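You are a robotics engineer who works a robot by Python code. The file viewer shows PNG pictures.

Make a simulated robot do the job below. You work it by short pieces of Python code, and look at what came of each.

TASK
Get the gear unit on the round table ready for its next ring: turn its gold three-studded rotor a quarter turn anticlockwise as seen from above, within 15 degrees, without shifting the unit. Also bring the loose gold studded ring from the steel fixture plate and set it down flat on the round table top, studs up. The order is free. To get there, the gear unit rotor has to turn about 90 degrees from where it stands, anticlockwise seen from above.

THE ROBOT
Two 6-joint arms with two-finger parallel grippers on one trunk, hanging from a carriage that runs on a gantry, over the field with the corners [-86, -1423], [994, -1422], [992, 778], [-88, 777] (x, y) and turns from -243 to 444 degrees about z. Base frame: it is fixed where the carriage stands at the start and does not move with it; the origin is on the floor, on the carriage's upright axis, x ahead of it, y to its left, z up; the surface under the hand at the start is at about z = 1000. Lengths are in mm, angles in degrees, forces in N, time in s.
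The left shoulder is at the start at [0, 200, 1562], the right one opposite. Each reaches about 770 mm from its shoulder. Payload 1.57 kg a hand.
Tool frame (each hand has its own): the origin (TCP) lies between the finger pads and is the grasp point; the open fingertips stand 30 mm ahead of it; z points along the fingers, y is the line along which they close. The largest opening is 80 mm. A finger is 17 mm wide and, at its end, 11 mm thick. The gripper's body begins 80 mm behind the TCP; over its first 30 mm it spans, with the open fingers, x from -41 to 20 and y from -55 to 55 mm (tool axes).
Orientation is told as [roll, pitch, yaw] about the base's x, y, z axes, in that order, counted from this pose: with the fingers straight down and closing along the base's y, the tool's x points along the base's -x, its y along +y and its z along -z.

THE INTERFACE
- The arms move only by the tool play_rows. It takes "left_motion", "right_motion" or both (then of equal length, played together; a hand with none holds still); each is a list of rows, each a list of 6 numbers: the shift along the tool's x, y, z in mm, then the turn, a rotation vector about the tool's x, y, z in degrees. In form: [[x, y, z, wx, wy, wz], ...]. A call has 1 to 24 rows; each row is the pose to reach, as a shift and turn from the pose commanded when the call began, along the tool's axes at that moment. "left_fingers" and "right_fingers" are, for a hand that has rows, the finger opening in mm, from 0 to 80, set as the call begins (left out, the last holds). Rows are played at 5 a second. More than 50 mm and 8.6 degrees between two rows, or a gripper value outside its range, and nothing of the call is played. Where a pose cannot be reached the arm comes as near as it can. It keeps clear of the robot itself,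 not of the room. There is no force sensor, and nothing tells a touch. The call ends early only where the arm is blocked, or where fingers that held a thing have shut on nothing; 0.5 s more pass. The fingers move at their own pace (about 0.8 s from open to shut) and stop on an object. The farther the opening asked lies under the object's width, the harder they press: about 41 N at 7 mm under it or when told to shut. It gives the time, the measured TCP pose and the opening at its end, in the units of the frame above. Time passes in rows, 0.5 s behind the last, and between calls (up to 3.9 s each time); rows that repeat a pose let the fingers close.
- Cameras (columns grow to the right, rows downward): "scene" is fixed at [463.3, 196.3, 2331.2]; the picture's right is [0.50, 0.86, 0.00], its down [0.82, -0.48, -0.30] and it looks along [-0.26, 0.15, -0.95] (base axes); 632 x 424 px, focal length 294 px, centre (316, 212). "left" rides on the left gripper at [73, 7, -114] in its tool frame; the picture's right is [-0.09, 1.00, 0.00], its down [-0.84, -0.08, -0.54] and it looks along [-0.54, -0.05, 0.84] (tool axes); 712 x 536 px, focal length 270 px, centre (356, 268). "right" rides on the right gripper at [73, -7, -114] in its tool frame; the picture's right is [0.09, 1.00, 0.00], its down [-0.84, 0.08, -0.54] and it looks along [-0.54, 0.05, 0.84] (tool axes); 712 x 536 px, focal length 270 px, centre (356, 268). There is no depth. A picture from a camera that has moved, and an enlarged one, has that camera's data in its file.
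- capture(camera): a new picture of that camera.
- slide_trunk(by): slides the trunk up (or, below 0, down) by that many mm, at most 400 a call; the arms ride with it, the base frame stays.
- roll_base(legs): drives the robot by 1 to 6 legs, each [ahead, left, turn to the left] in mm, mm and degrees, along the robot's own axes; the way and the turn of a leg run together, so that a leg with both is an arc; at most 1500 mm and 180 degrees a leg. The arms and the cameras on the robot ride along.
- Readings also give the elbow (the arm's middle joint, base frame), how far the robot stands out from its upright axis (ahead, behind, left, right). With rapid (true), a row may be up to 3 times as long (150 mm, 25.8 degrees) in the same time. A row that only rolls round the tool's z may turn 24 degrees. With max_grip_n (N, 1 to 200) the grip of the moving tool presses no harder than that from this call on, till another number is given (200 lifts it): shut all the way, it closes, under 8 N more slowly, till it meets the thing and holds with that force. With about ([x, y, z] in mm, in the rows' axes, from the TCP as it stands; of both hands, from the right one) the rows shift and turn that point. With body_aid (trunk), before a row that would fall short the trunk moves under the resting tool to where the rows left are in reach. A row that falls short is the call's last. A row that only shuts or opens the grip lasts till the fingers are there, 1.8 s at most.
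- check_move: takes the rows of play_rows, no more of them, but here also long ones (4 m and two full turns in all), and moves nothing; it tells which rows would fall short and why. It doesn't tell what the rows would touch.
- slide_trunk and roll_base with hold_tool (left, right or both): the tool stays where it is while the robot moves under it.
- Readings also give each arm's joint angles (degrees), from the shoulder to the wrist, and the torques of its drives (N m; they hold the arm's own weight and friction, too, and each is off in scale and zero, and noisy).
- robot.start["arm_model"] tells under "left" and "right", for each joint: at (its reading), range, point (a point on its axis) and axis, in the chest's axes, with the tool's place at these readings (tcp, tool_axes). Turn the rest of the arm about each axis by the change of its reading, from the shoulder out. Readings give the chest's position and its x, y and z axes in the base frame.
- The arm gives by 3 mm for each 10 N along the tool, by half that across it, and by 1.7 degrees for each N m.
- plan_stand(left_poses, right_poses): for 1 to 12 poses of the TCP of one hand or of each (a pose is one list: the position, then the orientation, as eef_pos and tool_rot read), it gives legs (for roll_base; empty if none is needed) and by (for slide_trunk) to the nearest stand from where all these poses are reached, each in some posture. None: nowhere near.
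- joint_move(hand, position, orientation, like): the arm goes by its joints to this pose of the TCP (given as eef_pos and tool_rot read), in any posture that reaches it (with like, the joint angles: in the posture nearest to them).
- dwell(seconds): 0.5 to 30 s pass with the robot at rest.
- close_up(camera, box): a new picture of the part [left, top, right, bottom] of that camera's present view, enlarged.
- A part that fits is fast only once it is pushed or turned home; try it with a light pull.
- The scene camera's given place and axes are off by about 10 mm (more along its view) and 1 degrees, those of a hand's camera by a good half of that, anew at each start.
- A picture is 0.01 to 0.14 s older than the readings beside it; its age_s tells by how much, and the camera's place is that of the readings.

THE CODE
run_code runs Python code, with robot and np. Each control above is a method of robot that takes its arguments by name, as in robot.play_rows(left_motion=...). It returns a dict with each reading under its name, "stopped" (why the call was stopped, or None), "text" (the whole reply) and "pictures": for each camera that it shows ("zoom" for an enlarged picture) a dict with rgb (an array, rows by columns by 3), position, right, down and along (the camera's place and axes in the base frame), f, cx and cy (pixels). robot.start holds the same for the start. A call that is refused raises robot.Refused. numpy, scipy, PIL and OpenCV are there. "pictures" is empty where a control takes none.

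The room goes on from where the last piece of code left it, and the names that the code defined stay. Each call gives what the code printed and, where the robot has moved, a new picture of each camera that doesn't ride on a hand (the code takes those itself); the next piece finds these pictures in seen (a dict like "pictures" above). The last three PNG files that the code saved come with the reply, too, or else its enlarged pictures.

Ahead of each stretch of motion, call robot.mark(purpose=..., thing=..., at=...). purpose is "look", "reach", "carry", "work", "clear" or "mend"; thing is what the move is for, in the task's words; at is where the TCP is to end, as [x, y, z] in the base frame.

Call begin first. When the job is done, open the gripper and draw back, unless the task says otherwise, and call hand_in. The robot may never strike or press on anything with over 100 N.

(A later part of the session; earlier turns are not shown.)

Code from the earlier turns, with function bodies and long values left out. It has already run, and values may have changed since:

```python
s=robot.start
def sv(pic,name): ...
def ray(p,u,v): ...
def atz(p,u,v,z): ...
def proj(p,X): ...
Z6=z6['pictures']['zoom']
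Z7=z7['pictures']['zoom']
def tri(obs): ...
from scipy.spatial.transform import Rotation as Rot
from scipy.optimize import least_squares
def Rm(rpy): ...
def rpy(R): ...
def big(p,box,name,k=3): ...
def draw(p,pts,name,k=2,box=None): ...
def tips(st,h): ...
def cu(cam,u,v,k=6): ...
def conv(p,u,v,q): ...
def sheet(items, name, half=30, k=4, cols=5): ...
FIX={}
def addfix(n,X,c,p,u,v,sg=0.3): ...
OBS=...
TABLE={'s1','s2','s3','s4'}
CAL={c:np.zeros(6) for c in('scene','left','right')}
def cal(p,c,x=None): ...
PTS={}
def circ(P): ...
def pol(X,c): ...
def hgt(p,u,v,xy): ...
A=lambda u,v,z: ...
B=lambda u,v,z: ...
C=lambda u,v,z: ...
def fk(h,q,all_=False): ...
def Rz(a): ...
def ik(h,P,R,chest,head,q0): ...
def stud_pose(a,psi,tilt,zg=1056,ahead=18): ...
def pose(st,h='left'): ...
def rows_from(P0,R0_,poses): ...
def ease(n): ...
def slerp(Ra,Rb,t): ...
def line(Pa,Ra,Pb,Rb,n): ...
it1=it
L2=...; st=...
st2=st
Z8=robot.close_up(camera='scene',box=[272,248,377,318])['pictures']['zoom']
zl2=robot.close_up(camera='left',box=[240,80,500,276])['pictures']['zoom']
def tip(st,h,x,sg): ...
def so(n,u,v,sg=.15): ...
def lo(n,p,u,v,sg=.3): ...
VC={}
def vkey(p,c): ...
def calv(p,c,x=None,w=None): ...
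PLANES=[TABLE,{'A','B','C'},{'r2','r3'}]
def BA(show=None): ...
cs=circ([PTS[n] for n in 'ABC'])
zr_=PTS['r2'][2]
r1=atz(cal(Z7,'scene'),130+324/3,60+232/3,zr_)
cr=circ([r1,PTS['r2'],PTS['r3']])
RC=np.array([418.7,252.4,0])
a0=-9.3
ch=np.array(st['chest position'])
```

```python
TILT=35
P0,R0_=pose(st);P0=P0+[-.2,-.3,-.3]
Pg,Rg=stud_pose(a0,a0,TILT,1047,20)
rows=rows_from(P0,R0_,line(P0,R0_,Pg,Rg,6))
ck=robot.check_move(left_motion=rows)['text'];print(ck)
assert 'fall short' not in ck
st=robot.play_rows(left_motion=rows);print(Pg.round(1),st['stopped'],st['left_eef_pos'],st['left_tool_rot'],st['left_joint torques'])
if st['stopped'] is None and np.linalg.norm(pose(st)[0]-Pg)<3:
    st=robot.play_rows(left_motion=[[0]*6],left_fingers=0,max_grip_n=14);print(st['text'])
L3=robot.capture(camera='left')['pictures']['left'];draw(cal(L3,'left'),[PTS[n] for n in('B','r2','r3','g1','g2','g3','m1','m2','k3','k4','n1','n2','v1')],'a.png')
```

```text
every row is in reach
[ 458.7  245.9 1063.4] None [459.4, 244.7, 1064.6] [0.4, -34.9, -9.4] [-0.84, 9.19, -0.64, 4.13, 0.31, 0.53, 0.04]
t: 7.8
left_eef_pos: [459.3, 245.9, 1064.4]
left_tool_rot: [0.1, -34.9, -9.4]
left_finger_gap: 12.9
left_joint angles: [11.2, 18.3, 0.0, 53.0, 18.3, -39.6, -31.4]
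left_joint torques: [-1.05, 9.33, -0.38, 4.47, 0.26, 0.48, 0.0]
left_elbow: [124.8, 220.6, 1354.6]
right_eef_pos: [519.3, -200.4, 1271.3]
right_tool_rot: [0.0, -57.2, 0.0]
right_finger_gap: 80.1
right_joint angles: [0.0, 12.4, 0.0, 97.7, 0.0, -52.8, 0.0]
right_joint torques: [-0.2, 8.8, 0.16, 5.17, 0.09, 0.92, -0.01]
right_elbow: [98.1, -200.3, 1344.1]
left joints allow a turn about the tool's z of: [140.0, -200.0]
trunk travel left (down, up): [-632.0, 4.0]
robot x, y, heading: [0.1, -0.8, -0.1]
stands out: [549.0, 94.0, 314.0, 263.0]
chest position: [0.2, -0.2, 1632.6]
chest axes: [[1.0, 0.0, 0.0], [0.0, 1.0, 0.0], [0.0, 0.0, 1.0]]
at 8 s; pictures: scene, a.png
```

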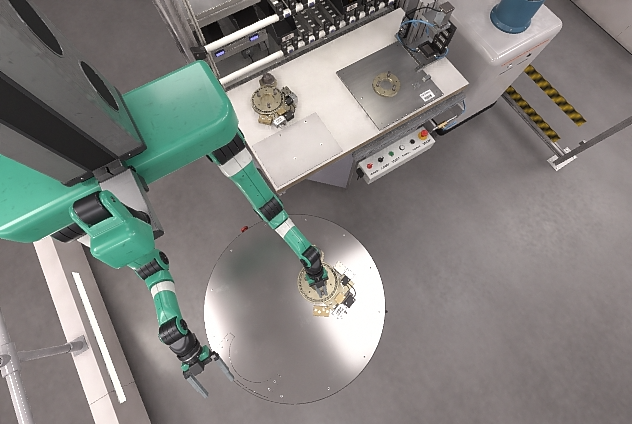

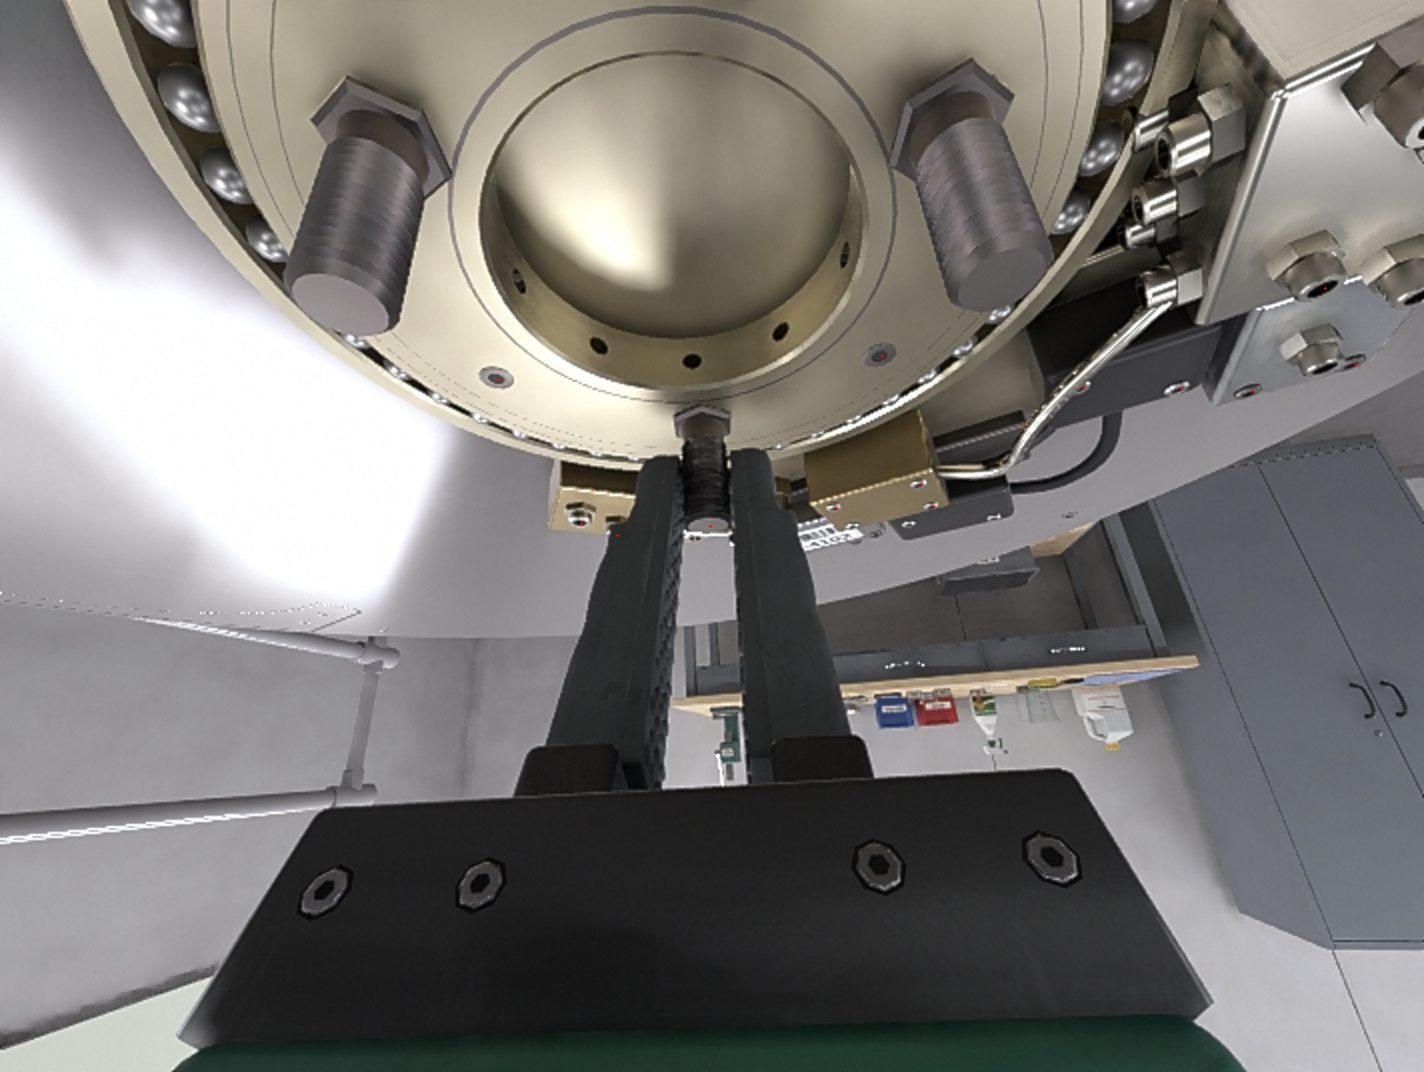

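```python
def arc(d): return stud_pose(a0+d,a0+d*50/90,TILT,1047,20)
Pe,Re=arc(90)
robot.mark(purpose='work',thing='gold three-studded rotor, a quarter turn anticlockwise',at=Pe.round(0).tolist())
print(robot.check_move(left_motion=rows_from(Pg,Rg,[arc(d) for d in np.arange(6,91,6)]))['text'])
st=robot.play_rows(left_motion=rows_from(Pg,Rg,[arc(d) for d in (2,6,11,16,20)]))
print(arc(20)[0].round(1),st['stopped'],st['left_eef_pos'],st['left_tool_rot'],st['left_finger_gap'],st['left_joint torques'])
FX=['g1','g2','g3','g4','m1','m2','k1','k2','k3','k4','n1','n2','v1','gu1','gu2']
def rot_pts(d): return [RC+Rz(d)@(PTS[n]-RC) for n in('A','B','C','r2','r3')]
L4=robot.capture(camera='left')['pictures']['left'];draw(cal(L4,'left'),[PTS[n] for n in FX]+rot_pts(20),'a.png')
Z9=robot.close_up(camera='scene',box=[272,248,377,318])['pictures']['zoom'];draw(cal(Z9,'scene'),[PTS[n] for n in FX]+rot_pts(20),'b.png')
```

```text
every row is in reach
[ 458.3  261.7 1063.4] None [460.2, 261.8, 1063.3] [0.0, -34.9, 2.1] 12.9 [0.12, 8.1, -0.31, 3.88, -0.19, 0.37, -0.01]
at 9 s; pictures: scene, a.png, b.png
```

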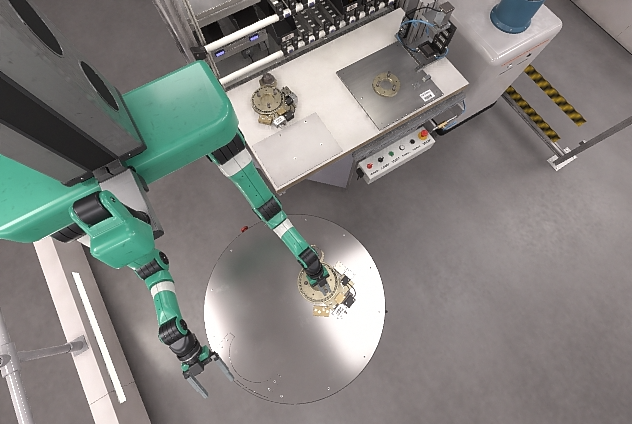

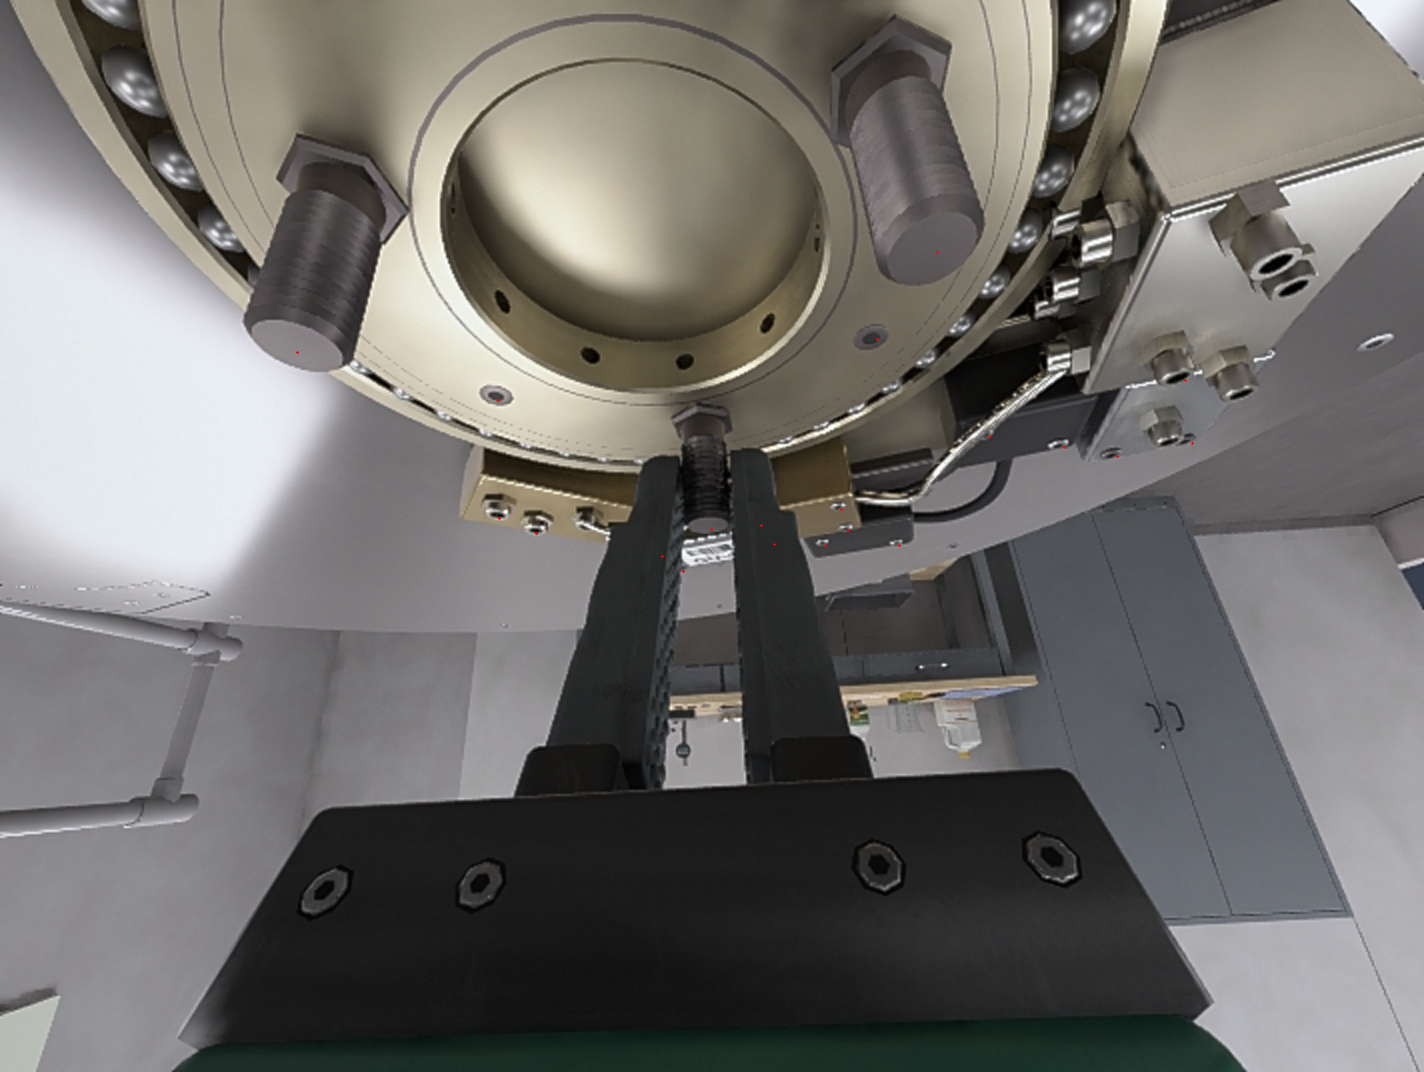

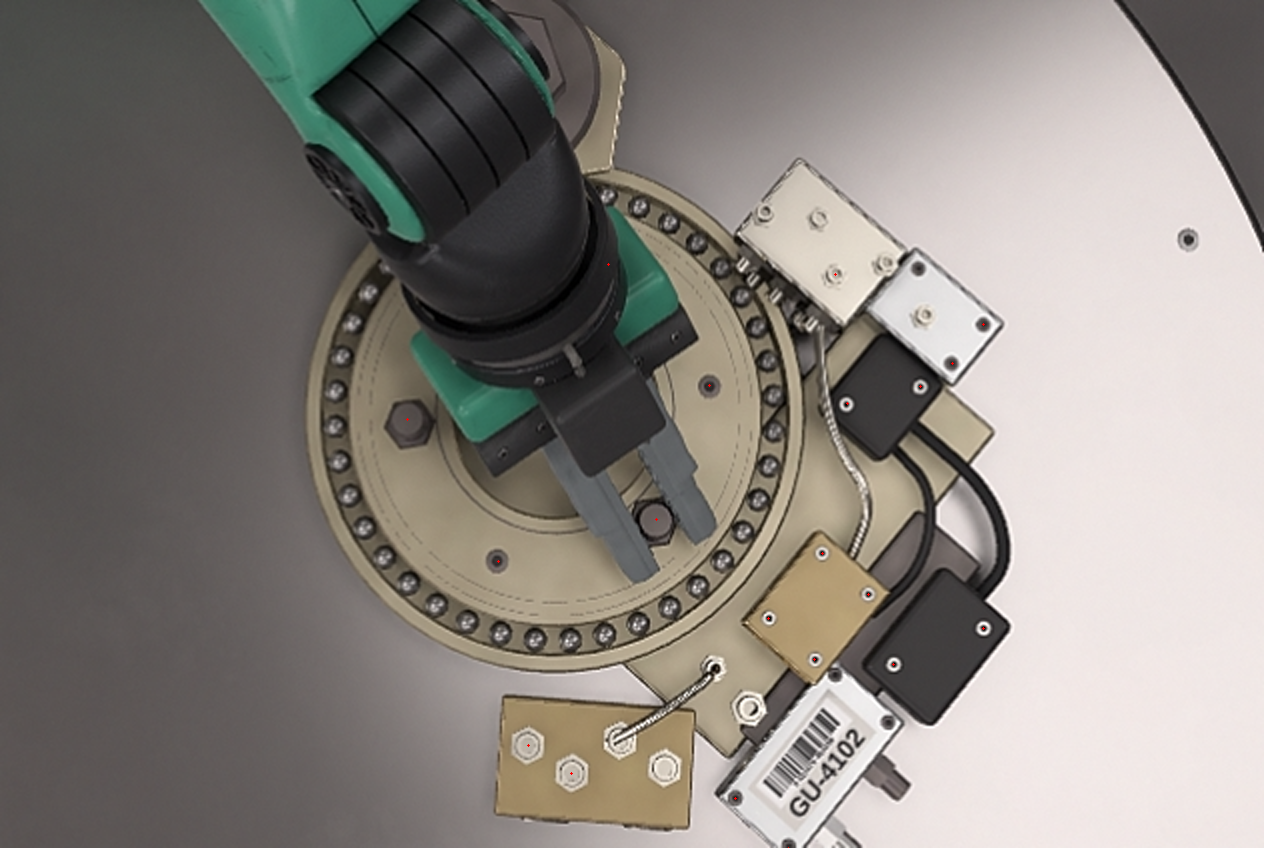

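```python
ds=[23,28,34,41,48,55,62,69,76,82,87,90]
st=robot.play_rows(left_motion=rows_from(*arc(20),[arc(d) for d in ds]))
print(arc(90)[0].round(1),st['text'])
L5=robot.capture(camera='left')['pictures']['left'];draw(cal(L5,'left'),[PTS[n] for n in FX]+rot_pts(90),'a.png')
Z10=robot.close_up(camera='scene',box=[272,248,377,318])['pictures']['zoom'];draw(cal(Z10,'scene'),[PTS[n] for n in FX]+rot_pts(90),'b.png')
Z11=robot.close_up(camera='scene',box=[330,0,500,114])['pictures']['zoom'];big(Z11,(0,0,632,424),'c.png',2)
```

```text
[ 418.4  296.2 1063.4] t: 12.6
left_eef_pos: [418.2, 295.1, 1063.9]
left_tool_rot: [-0.1, -35.0, 40.7]
left_finger_gap: 13.0
left_joint angles: [2.1, 13.9, 0.0, 59.8, -28.5, -48.7, 52.9]
left_joint torques: [-0.95, 7.84, -0.28, 3.94, -0.3, 0.25, 0.11]
left_elbow: [103.8, 205.1, 1344.5]
right_eef_pos: [519.3, -200.5, 1271.3]
right_tool_rot: [0.0, -57.2, 0.0]
right_finger_gap: 80.1
right_joint angles: [0.0, 12.4, 0.0, 97.7, 0.0, -52.8, 0.0]
right_joint torques: [-0.19, 8.59, 0.1, 5.08, 0.07, 0.94, -0.02]
right_elbow: [98.1, -200.3, 1344.1]
left joints allow a turn about the tool's z of: [220.0, -120.0]
trunk travel left (down, up): [-632.0, 4.0]
robot x, y, heading: [0.1, -0.8, -0.1]
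stands out: [549.0, 94.0, 325.0, 263.0]
chest position: [0.2, -0.3, 1632.6]
chest axes: [[1.0, 0.0, 0.0001], [0.0, 1.0, -0.0001], [-0.0001, 0.0001, 1.0]]
at 13 s; pictures: scene, a.png, b.png, c.png
```

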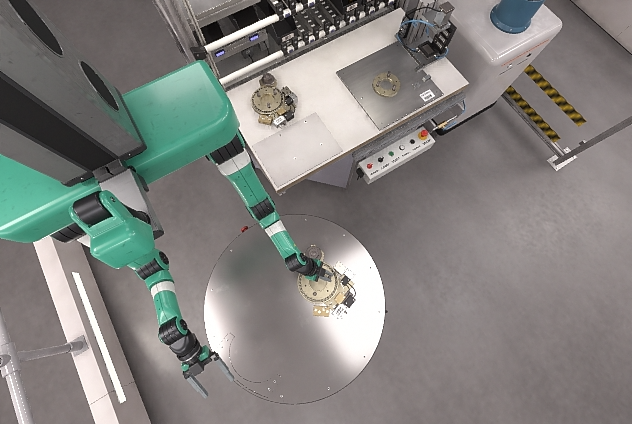

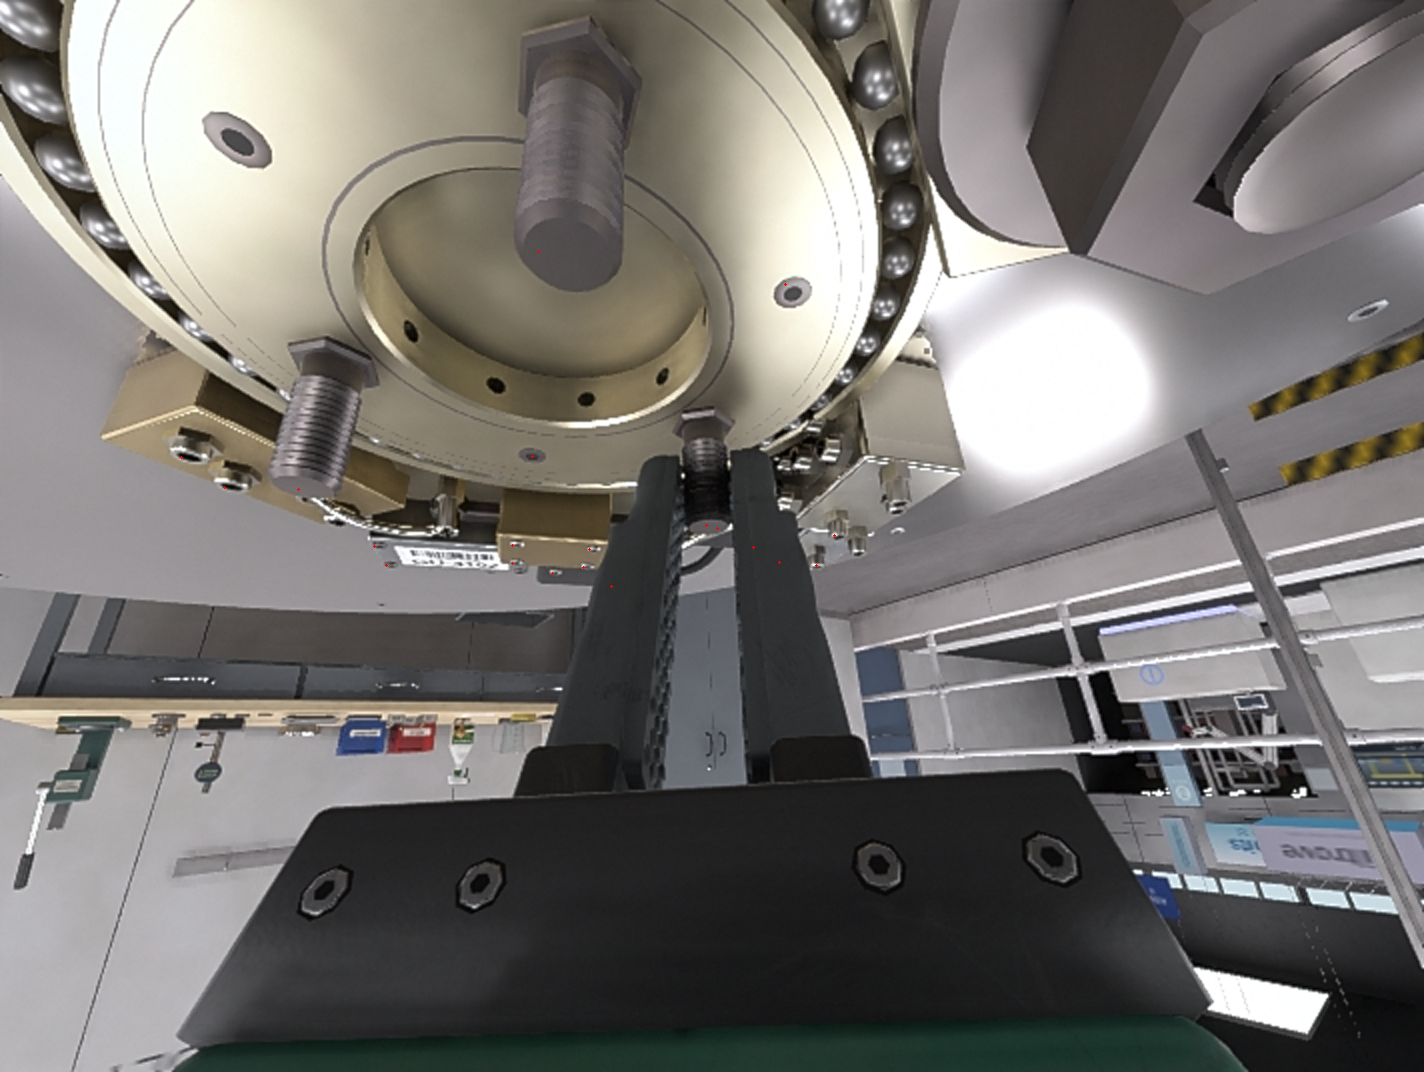

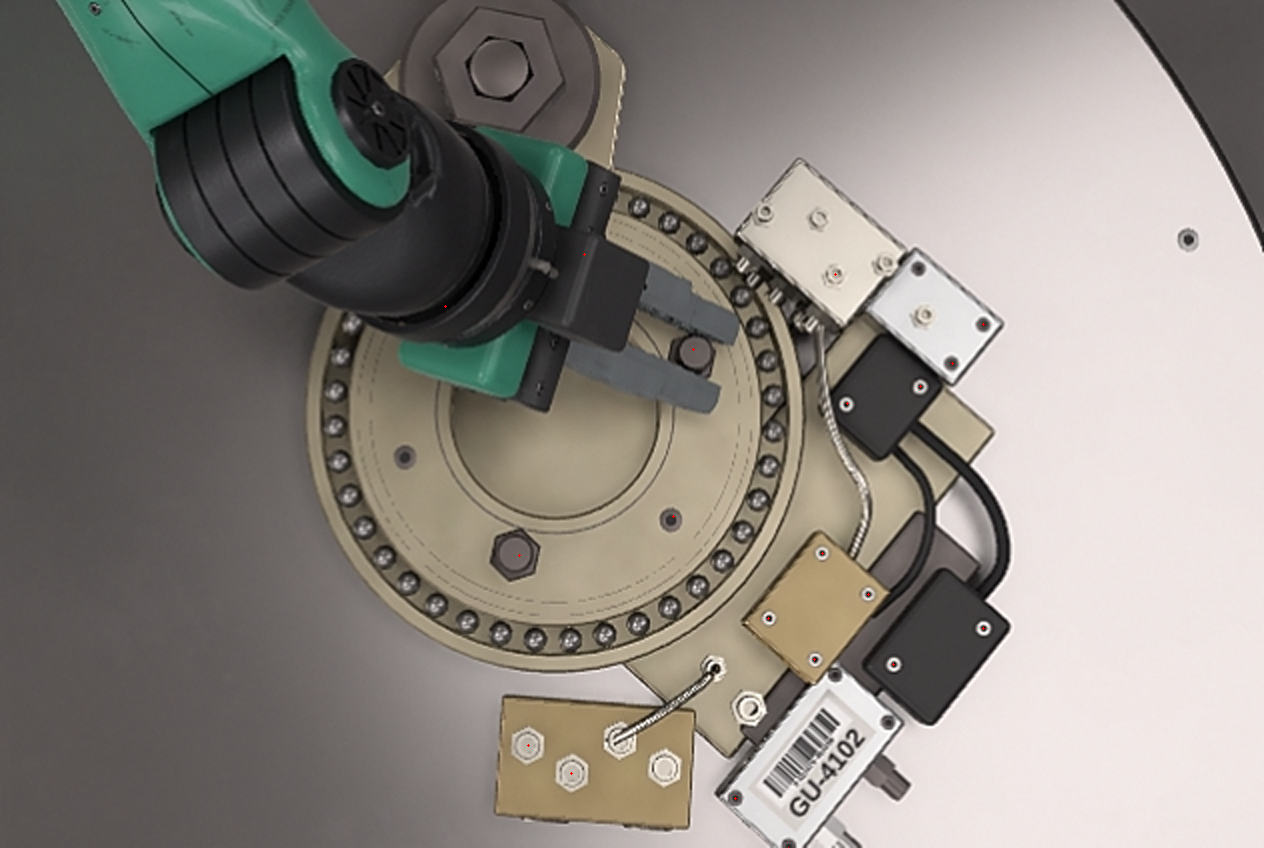

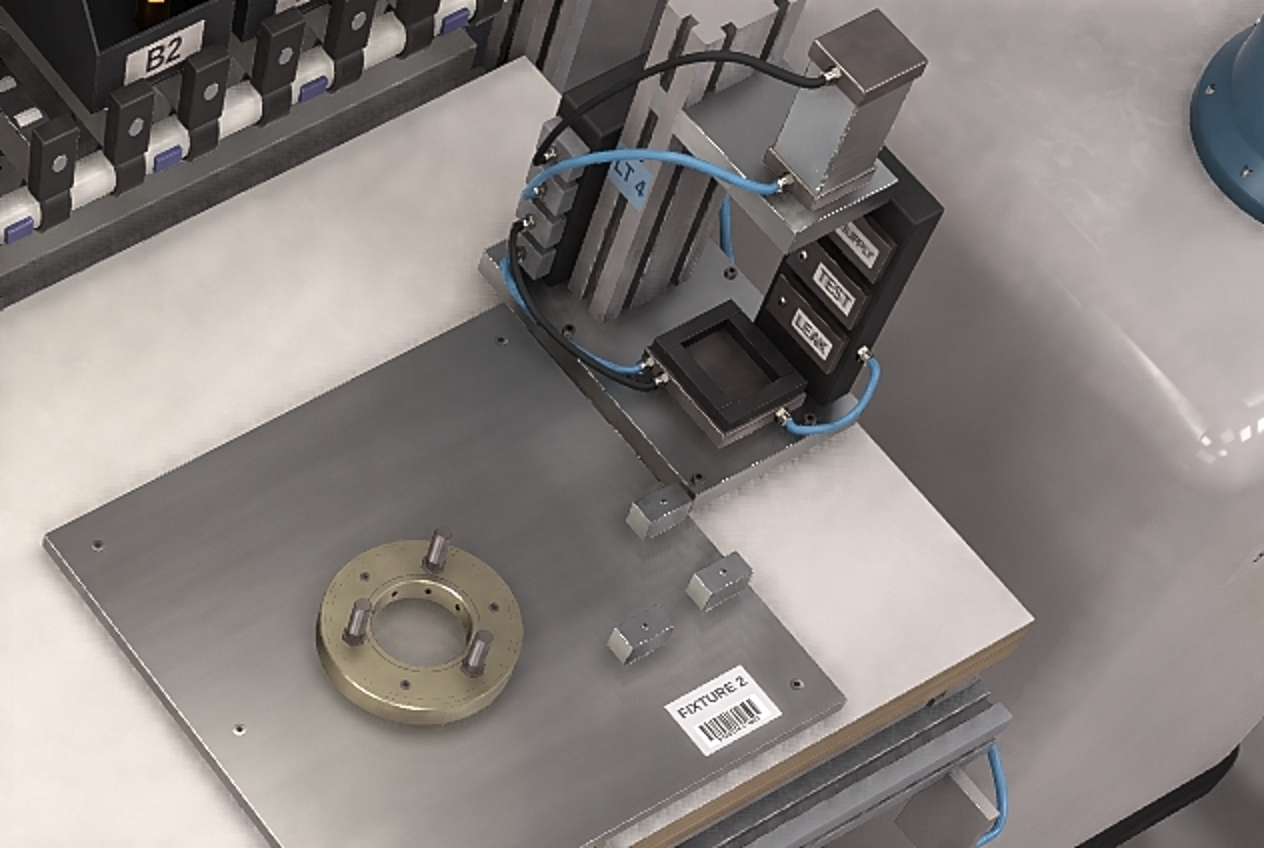

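```python
Pe,Re=arc(90)
Ptr=np.array([410,272,1145.]);Rtr=Rm([0,-45,0])
path=[]
for dz,t in [(5,0.0),(16,0.04),(30,0.14),(45,0.28),(58,0.45),(68,0.62),(75,0.78),(80,.92),(81.6,1)]:
    P=Pe+(Ptr-Pe)*t;P[2]=Pe[2]+dz
    path.append((P,Rm([0,-(35+10*min(1,dz/70)),40.7*(1-t)])))
q=st['left_joint angles'];ok=True
Bn=RC+Rz(89)@(PTS['B']-RC)
for P,R in path:
    q,e,mg=ik('left',P,R,ch,0,q);print(P.round(0),q.round(0),round(mg,1),'stud top in tool',(R.T@(Bn-P)).round(0));ok&=mg>1
rows=rows_from(Pe,Re,path)
ck=robot.check_move(left_motion=rows)['text'];print(ck)
if ok and 'fall short' not in ck:
    robot.mark(purpose='clear',thing='gold three-studded rotor',at=Ptr.tolist())
    st=robot.play_rows(left_motion=[[0]*6],left_fingers=34);print(st['left_finger_gap'])
    st=robot.play_rows(left_motion=rows);print(st['stopped'],st['left_eef_pos'],st['left_tool_rot'])
Z12=robot.close_up(camera='scene',box=[272,248,377,318])['pictures']['zoom'];draw(cal(Z12,'scene'),[PTS[n] for n in FX]+rot_pts(90),'b.png')
Z13=robot.close_up(camera='scene',box=[130,0,400,181])['pictures']['zoom'];big(Z13,(0,0,632,424),'c.png',2)
c6=cal(Z6,'scene')
for z in (970,980):
    cc=circ([C(u,v,z) for u,v in [(301,317),(887,456),(484,807)]]);print(z,cc,[pol(C(u,v,z+33.6),cc[0]) for u,v in [(843,588),(292,447),(659,116)]])
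```

```text
[ 418.  296. 1068.] [  2.  13.   0.  62. -29. -49.  53.] 5.8 stud top in tool [-3. -1. 16.]
[ 418.  295. 1079.] [  2.  11.   0.  67. -29. -50.  50.] 4.9 stud top in tool [ 3. -0. 25.]
[ 417.  293. 1093.] [  2.   8.   0.  73. -27. -50.  44.] 5.2 stud top in tool [11.  2. 37.]
[ 416.  289. 1108.] [  3.   4.   0.  80. -23. -48.  36.] 6.7 stud top in tool [21.  6. 50.]
[ 415.  285. 1121.] [  6.   1.   0.  86. -16. -46.  23.] 8.9 stud top in tool [30. 12. 60.]
[ 413.  281. 1131.] [  9.  -1.   0.  90.  -7. -45.  10.] 10.4 stud top in tool [38. 17. 67.]
[ 412.  277. 1138.] [ 12.  -2.   0.  92.   3. -46.  -4.] 9.4 stud top in tool [43. 23. 72.]
[ 411.  274. 1143.] [ 15.  -2.   0.  94.  11. -48. -15.] 7.2 stud top in tool [47. 28. 74.]
[ 410.  272. 1145.] [ 16.  -2.   0.  94.  15. -49. -22.] 5.8 stud top in tool [49. 31. 75.]
every row is in reach
34.1
None [410.5, 270.4, 1144.9] [0.2, -45.0, 0.1]
970 (array([-297.4, 1133.6]), np.float64(56.9), np.float64(0.0)) [(52.7, 10.1), (53.5, -106.7), (52.7, 135.9)]
980 (array([-291.8, 1126.7]), np.float64(56.5), np.float64(0.0)) [(52.4, 9.8), (53.2, -106.4), (52.1, 135.9)]
at 15 s; pictures: scene, b.png, c.png
```

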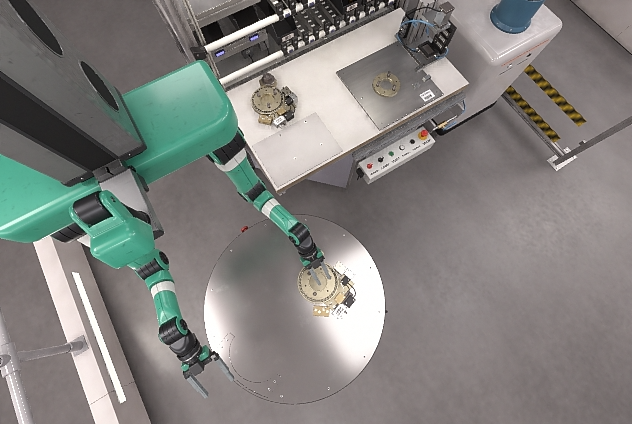

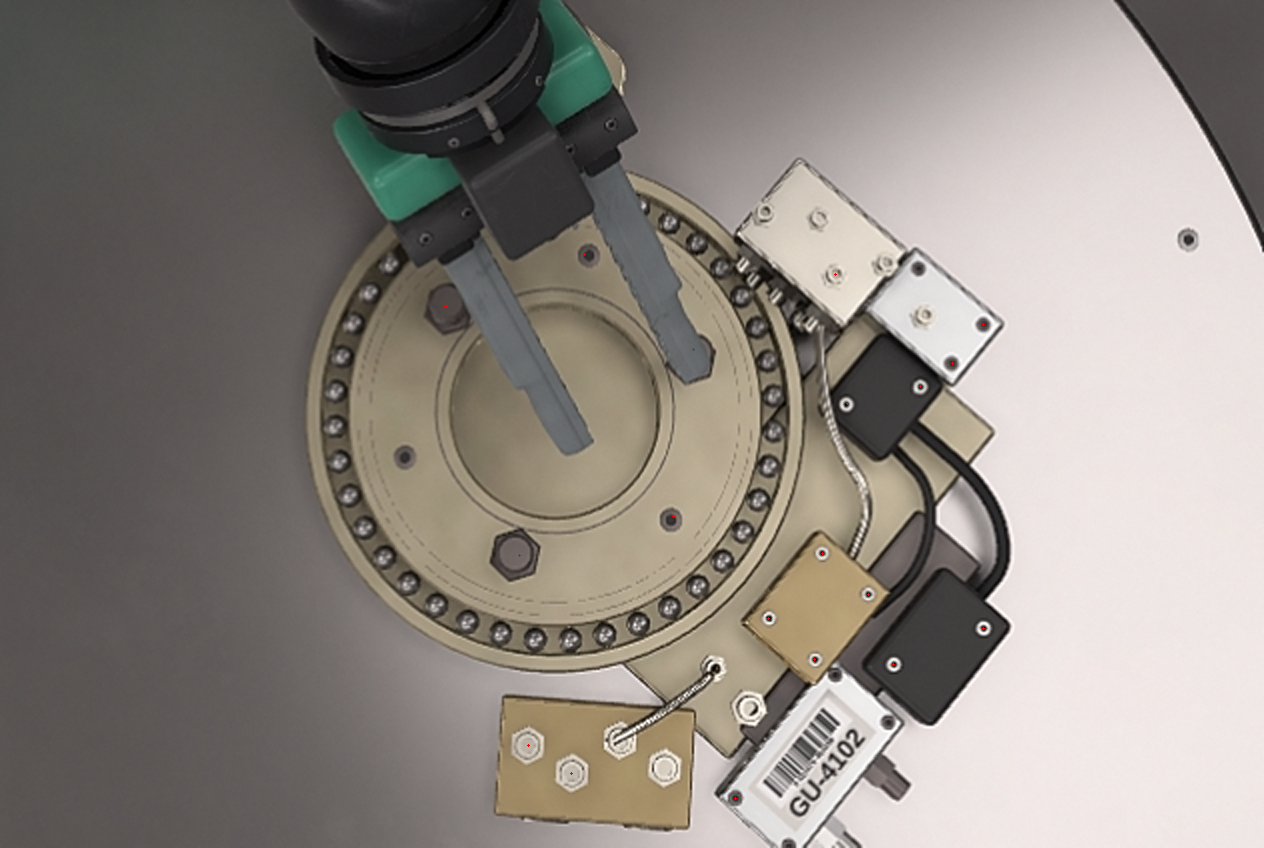

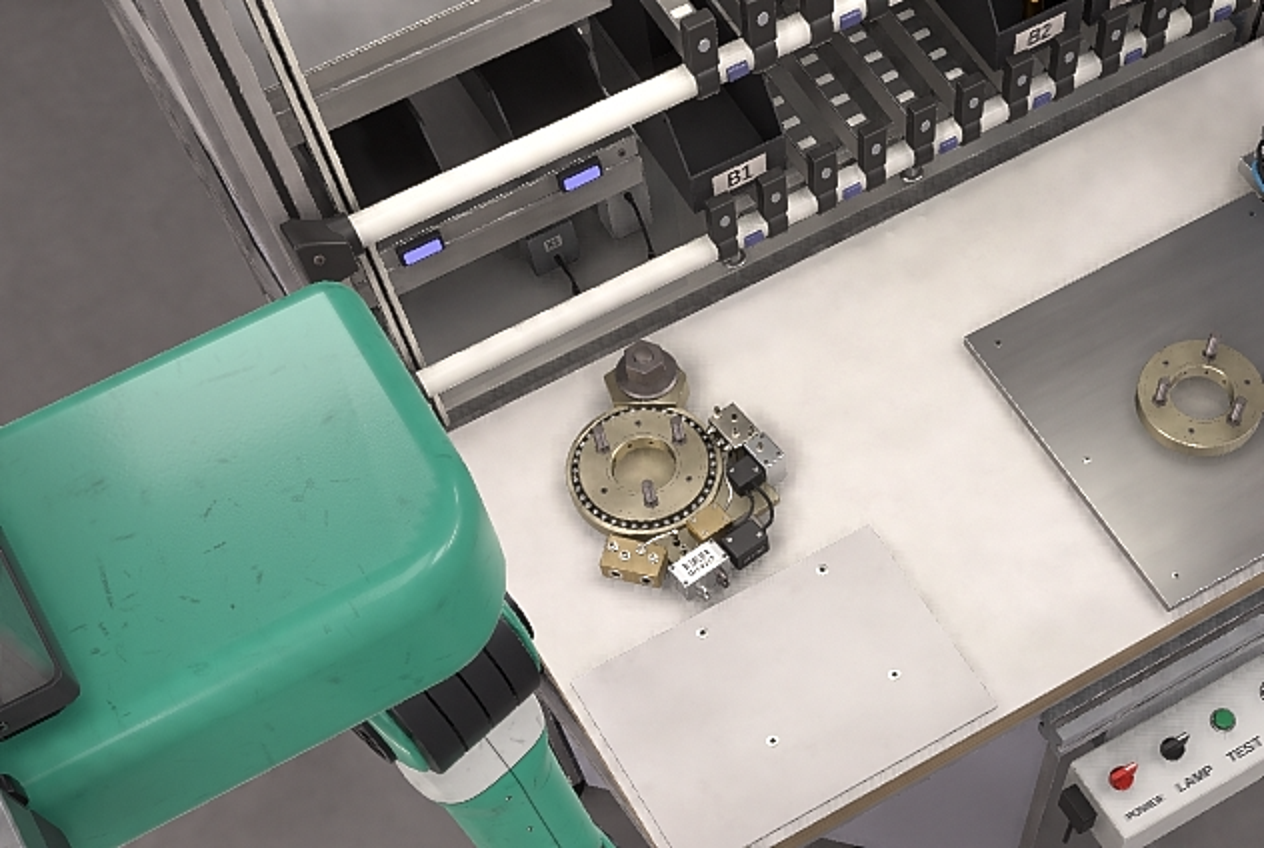

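```python
def leg(st,x,y,h):
    x0,y0,h0=st['robot x, y, heading'];dh=h-h0;a=np.radians(dh)/2
    k=a/np.sin(a) if abs(a)>1e-6 else 1
    v=k*Rz(-h0-dh/2)@np.array([x-x0,y-y0,0]);return [round(float(v[0]),1),round(float(v[1]),1),round(float(dh),1)]
print(robot.plan_stand(left_poses=[[-343,1110,990,0,-32,90]])['text'])
lg=leg(st,-65,660,90);print(lg)
robot.mark(purpose='reach',thing='loose gold studded ring on the steel fixture plate',at=[-343,1110,990])
st=robot.roll_base(legs=[lg]);print(st['text'])
L6=robot.capture(camera='left')['pictures']['left'];big(L6,(0,0,712,536),'a.png',2);st6=st
```

```text
legs: [[0.0, 525.0, 0.0], [0.0, 0.0, 30.0]]
by: -300.0
[467.5, 570.7, 90.1]
t: 19.6
left_eef_pos: [-333.2, 1071.6, 1145.9]
left_tool_rot: [0.1, -44.9, 90.0]
left_finger_gap: 34.1
left_joint angles: [15.8, -1.6, 0.0, 93.9, 14.4, -49.3, -20.7]
left_joint torques: [-1.47, 5.2, -0.45, 4.98, 0.21, 0.75, 0.13]
left_elbow: [-270.7, 689.8, 1329.6]
right_eef_pos: [138.7, 1178.5, 1271.0]
right_tool_rot: [0.0, -57.3, 89.8]
right_finger_gap: 80.1
right_joint angles: [0.0, 12.4, 0.0, 97.6, -0.1, -52.8, 0.0]
right_joint torques: [0.18, 8.34, 0.03, 5.25, 0.17, 0.97, -0.08]
right_elbow: [137.2, 755.8, 1342.9]
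trunk travel left (down, up): [-632.0, 4.0]
robot x, y, heading: [-59.1, 659.3, 90.0]
stands out: [549.0, 94.0, 316.0, 263.0]
chest position: [-64.6, 659.8, 1632.8]
chest axes: [[0.0044, 1.0, 0.0], [-1.0, 0.0044, 0.0], [0.0, 0.0, 1.0]]
cut short: leg 1
at 20 s; pictures: scene, a.png
```

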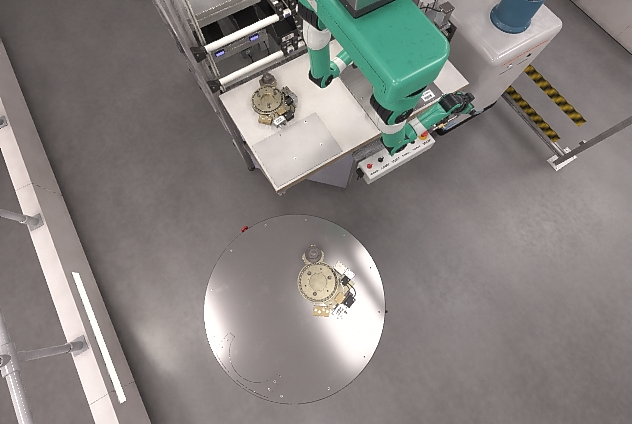

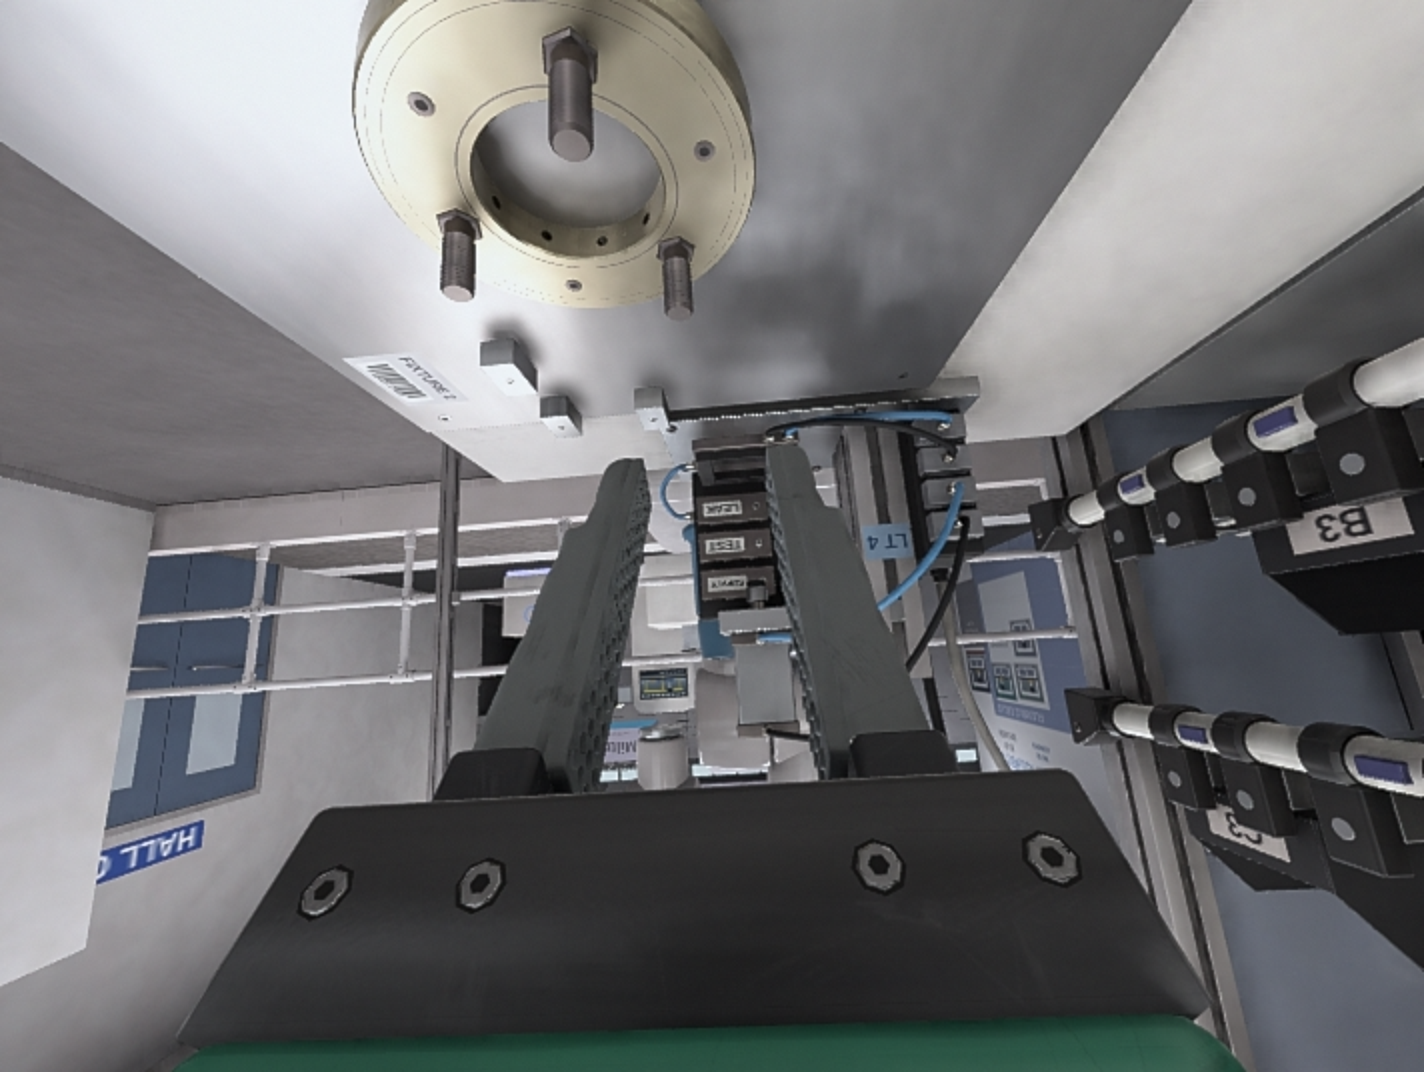

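```python
zl6=robot.close_up(camera='left',box=[160,0,400,180])['pictures']['zoom']
def s6(n,u,v,sg=.15): OBS.append((n,'scene',Z6,170+u/4,70+v/4,sg))
def s11(n,u,v,sg=.2): OBS.append((n,'scene',Z11,u/2,v/2,sg))
s6('q1',301,317);lo('q1',L6,704,151,.4)
s6('q2',887,456);lo('q2',L6,574,286,.4)
s6('q3',484,807);lo('q3',L6,421,104,.4)
s6('S1',843,588);lo('S1',L6,459,294,.5)
s6('S2',292,447);lo('S2',L6,572,146,.5)
s6('S3',659,116);lo('S3',L6,679,313,.5)
s11('f1',797,684);lo('f1',L6,445,418,.5)
s11('f2',501,340);lo('f2',L6,903,376,.5)
s11('b1',645,627);lo('b1',L6,511,381,.5)
s11('b2',727,573);lo('b2',L6,562,427,.5)
s11('b3',664,502);lo('b3',L6,653,420,.5)
PLANES+=[{'q1','q2','q3'},{'S1','S2','S3'},{'f1','f2'}]
BA(show=['q1','q2','q3','S1','S2','S3','f1','f2','b1','b2','b3','s1','r2','B'])
cq=circ([PTS[n] for n in('q1','q2','q3')]);print(cq,[pol(PTS[n],cq[0]) for n in('q1','q2','q3','S1','S2','S3')])
zt=PTS['q1'][2]-.3;zb_=PTS['f1'][2]-.8
def ring_pts(c,zt,zb): return [np.array([c[0]+r*np.cos(a),c[1]+r*np.sin(a),z]) for r in(36,74) for z in(zt,zb) for a in np.radians(np.arange(0,360,5))]
draw(calv(zl6,'left'),ring_pts(cq[0],zt,zb_),'a.png')
Z14=robot.close_up(camera='scene',box=[150,210,448,410])['pictures']['zoom'];big(Z14,(0,0,632,424),'b.png',2)
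```

```text
scene [ 5.95  4.39  3.54 -1.02  0.76  0.99] [3.89 2.3  0.93 0.1  0.17 0.08]
left [ 1.49  0.22  2.39 -0.08 -0.02  0.06] [0.55 0.62 0.67 0.14 0.11 0.07]
right [ 1.76 -2.28  5.23  0.35  0.33 -0.15] [0.79 0.84 0.97 0.16 0.12 0.1 ]
left [-0.16 -0.2  -0.02  0.   -0.02  0.02]
left [ 0.52 -0.42  0.58 -0.03 -0.03 -0.05]
left [-0.07  0.33 -0.35  0.01  0.04  0.05]
left [-0.11 -0.15 -0.24  0.03 -0.   -0.02]
right [ 0.06  0.05 -0.07 -0.    0.01  0.01]
B [ 470.   243.8 1057.3] [0.7 0.3 0.5]
S1 [-234.7 1131.7 1021.8] [1.1 1.5 1.4]
S2 [-301.2 1073.  1021.8] [0.9 1.4 1.4]
S3 [-322.7 1158.9 1021.8] [1.  1.8 1.4]
b1 [-199.  1261.9  988. ] [1.3 2.  1.7]
b2 [-205.9 1343.1  986.7] [1.4 2.3 1.8]
b3 [-280.6 1340.4  988.8] [1.3 2.5 1.9]
f1 [-108.8 1340.7  970.6] [1.5 2.1 1.7]
f2 [-479.8 1340.3  970.6] [1.7 2.5 1.8]
q1 [-340.2 1109.9  988.8] [1.  1.5 1.6]
q2 [-269.2 1176.1  988.8] [1.1 1.8 1.5]
q3 [-247.9 1080.9  988.7] [1.  1.3 1.5]
r2 [ 456.5  294.  1023.7] [0.7 0.3 0.6]
s1 [ 719.4 -100.1  999.5] [0.8 0.4 0.7]
rms 0.34070513711836936 []
(array([-285.6, 1122.5]), np.float64(56.0), np.float64(0.0)) [(56.0, -167.0), (56.0, 73.0), (56.1, -47.8), (51.7, 10.2), (51.9, -107.5), (52.0, 135.6)]
at 20 s; pictures: a.png, b.png
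```

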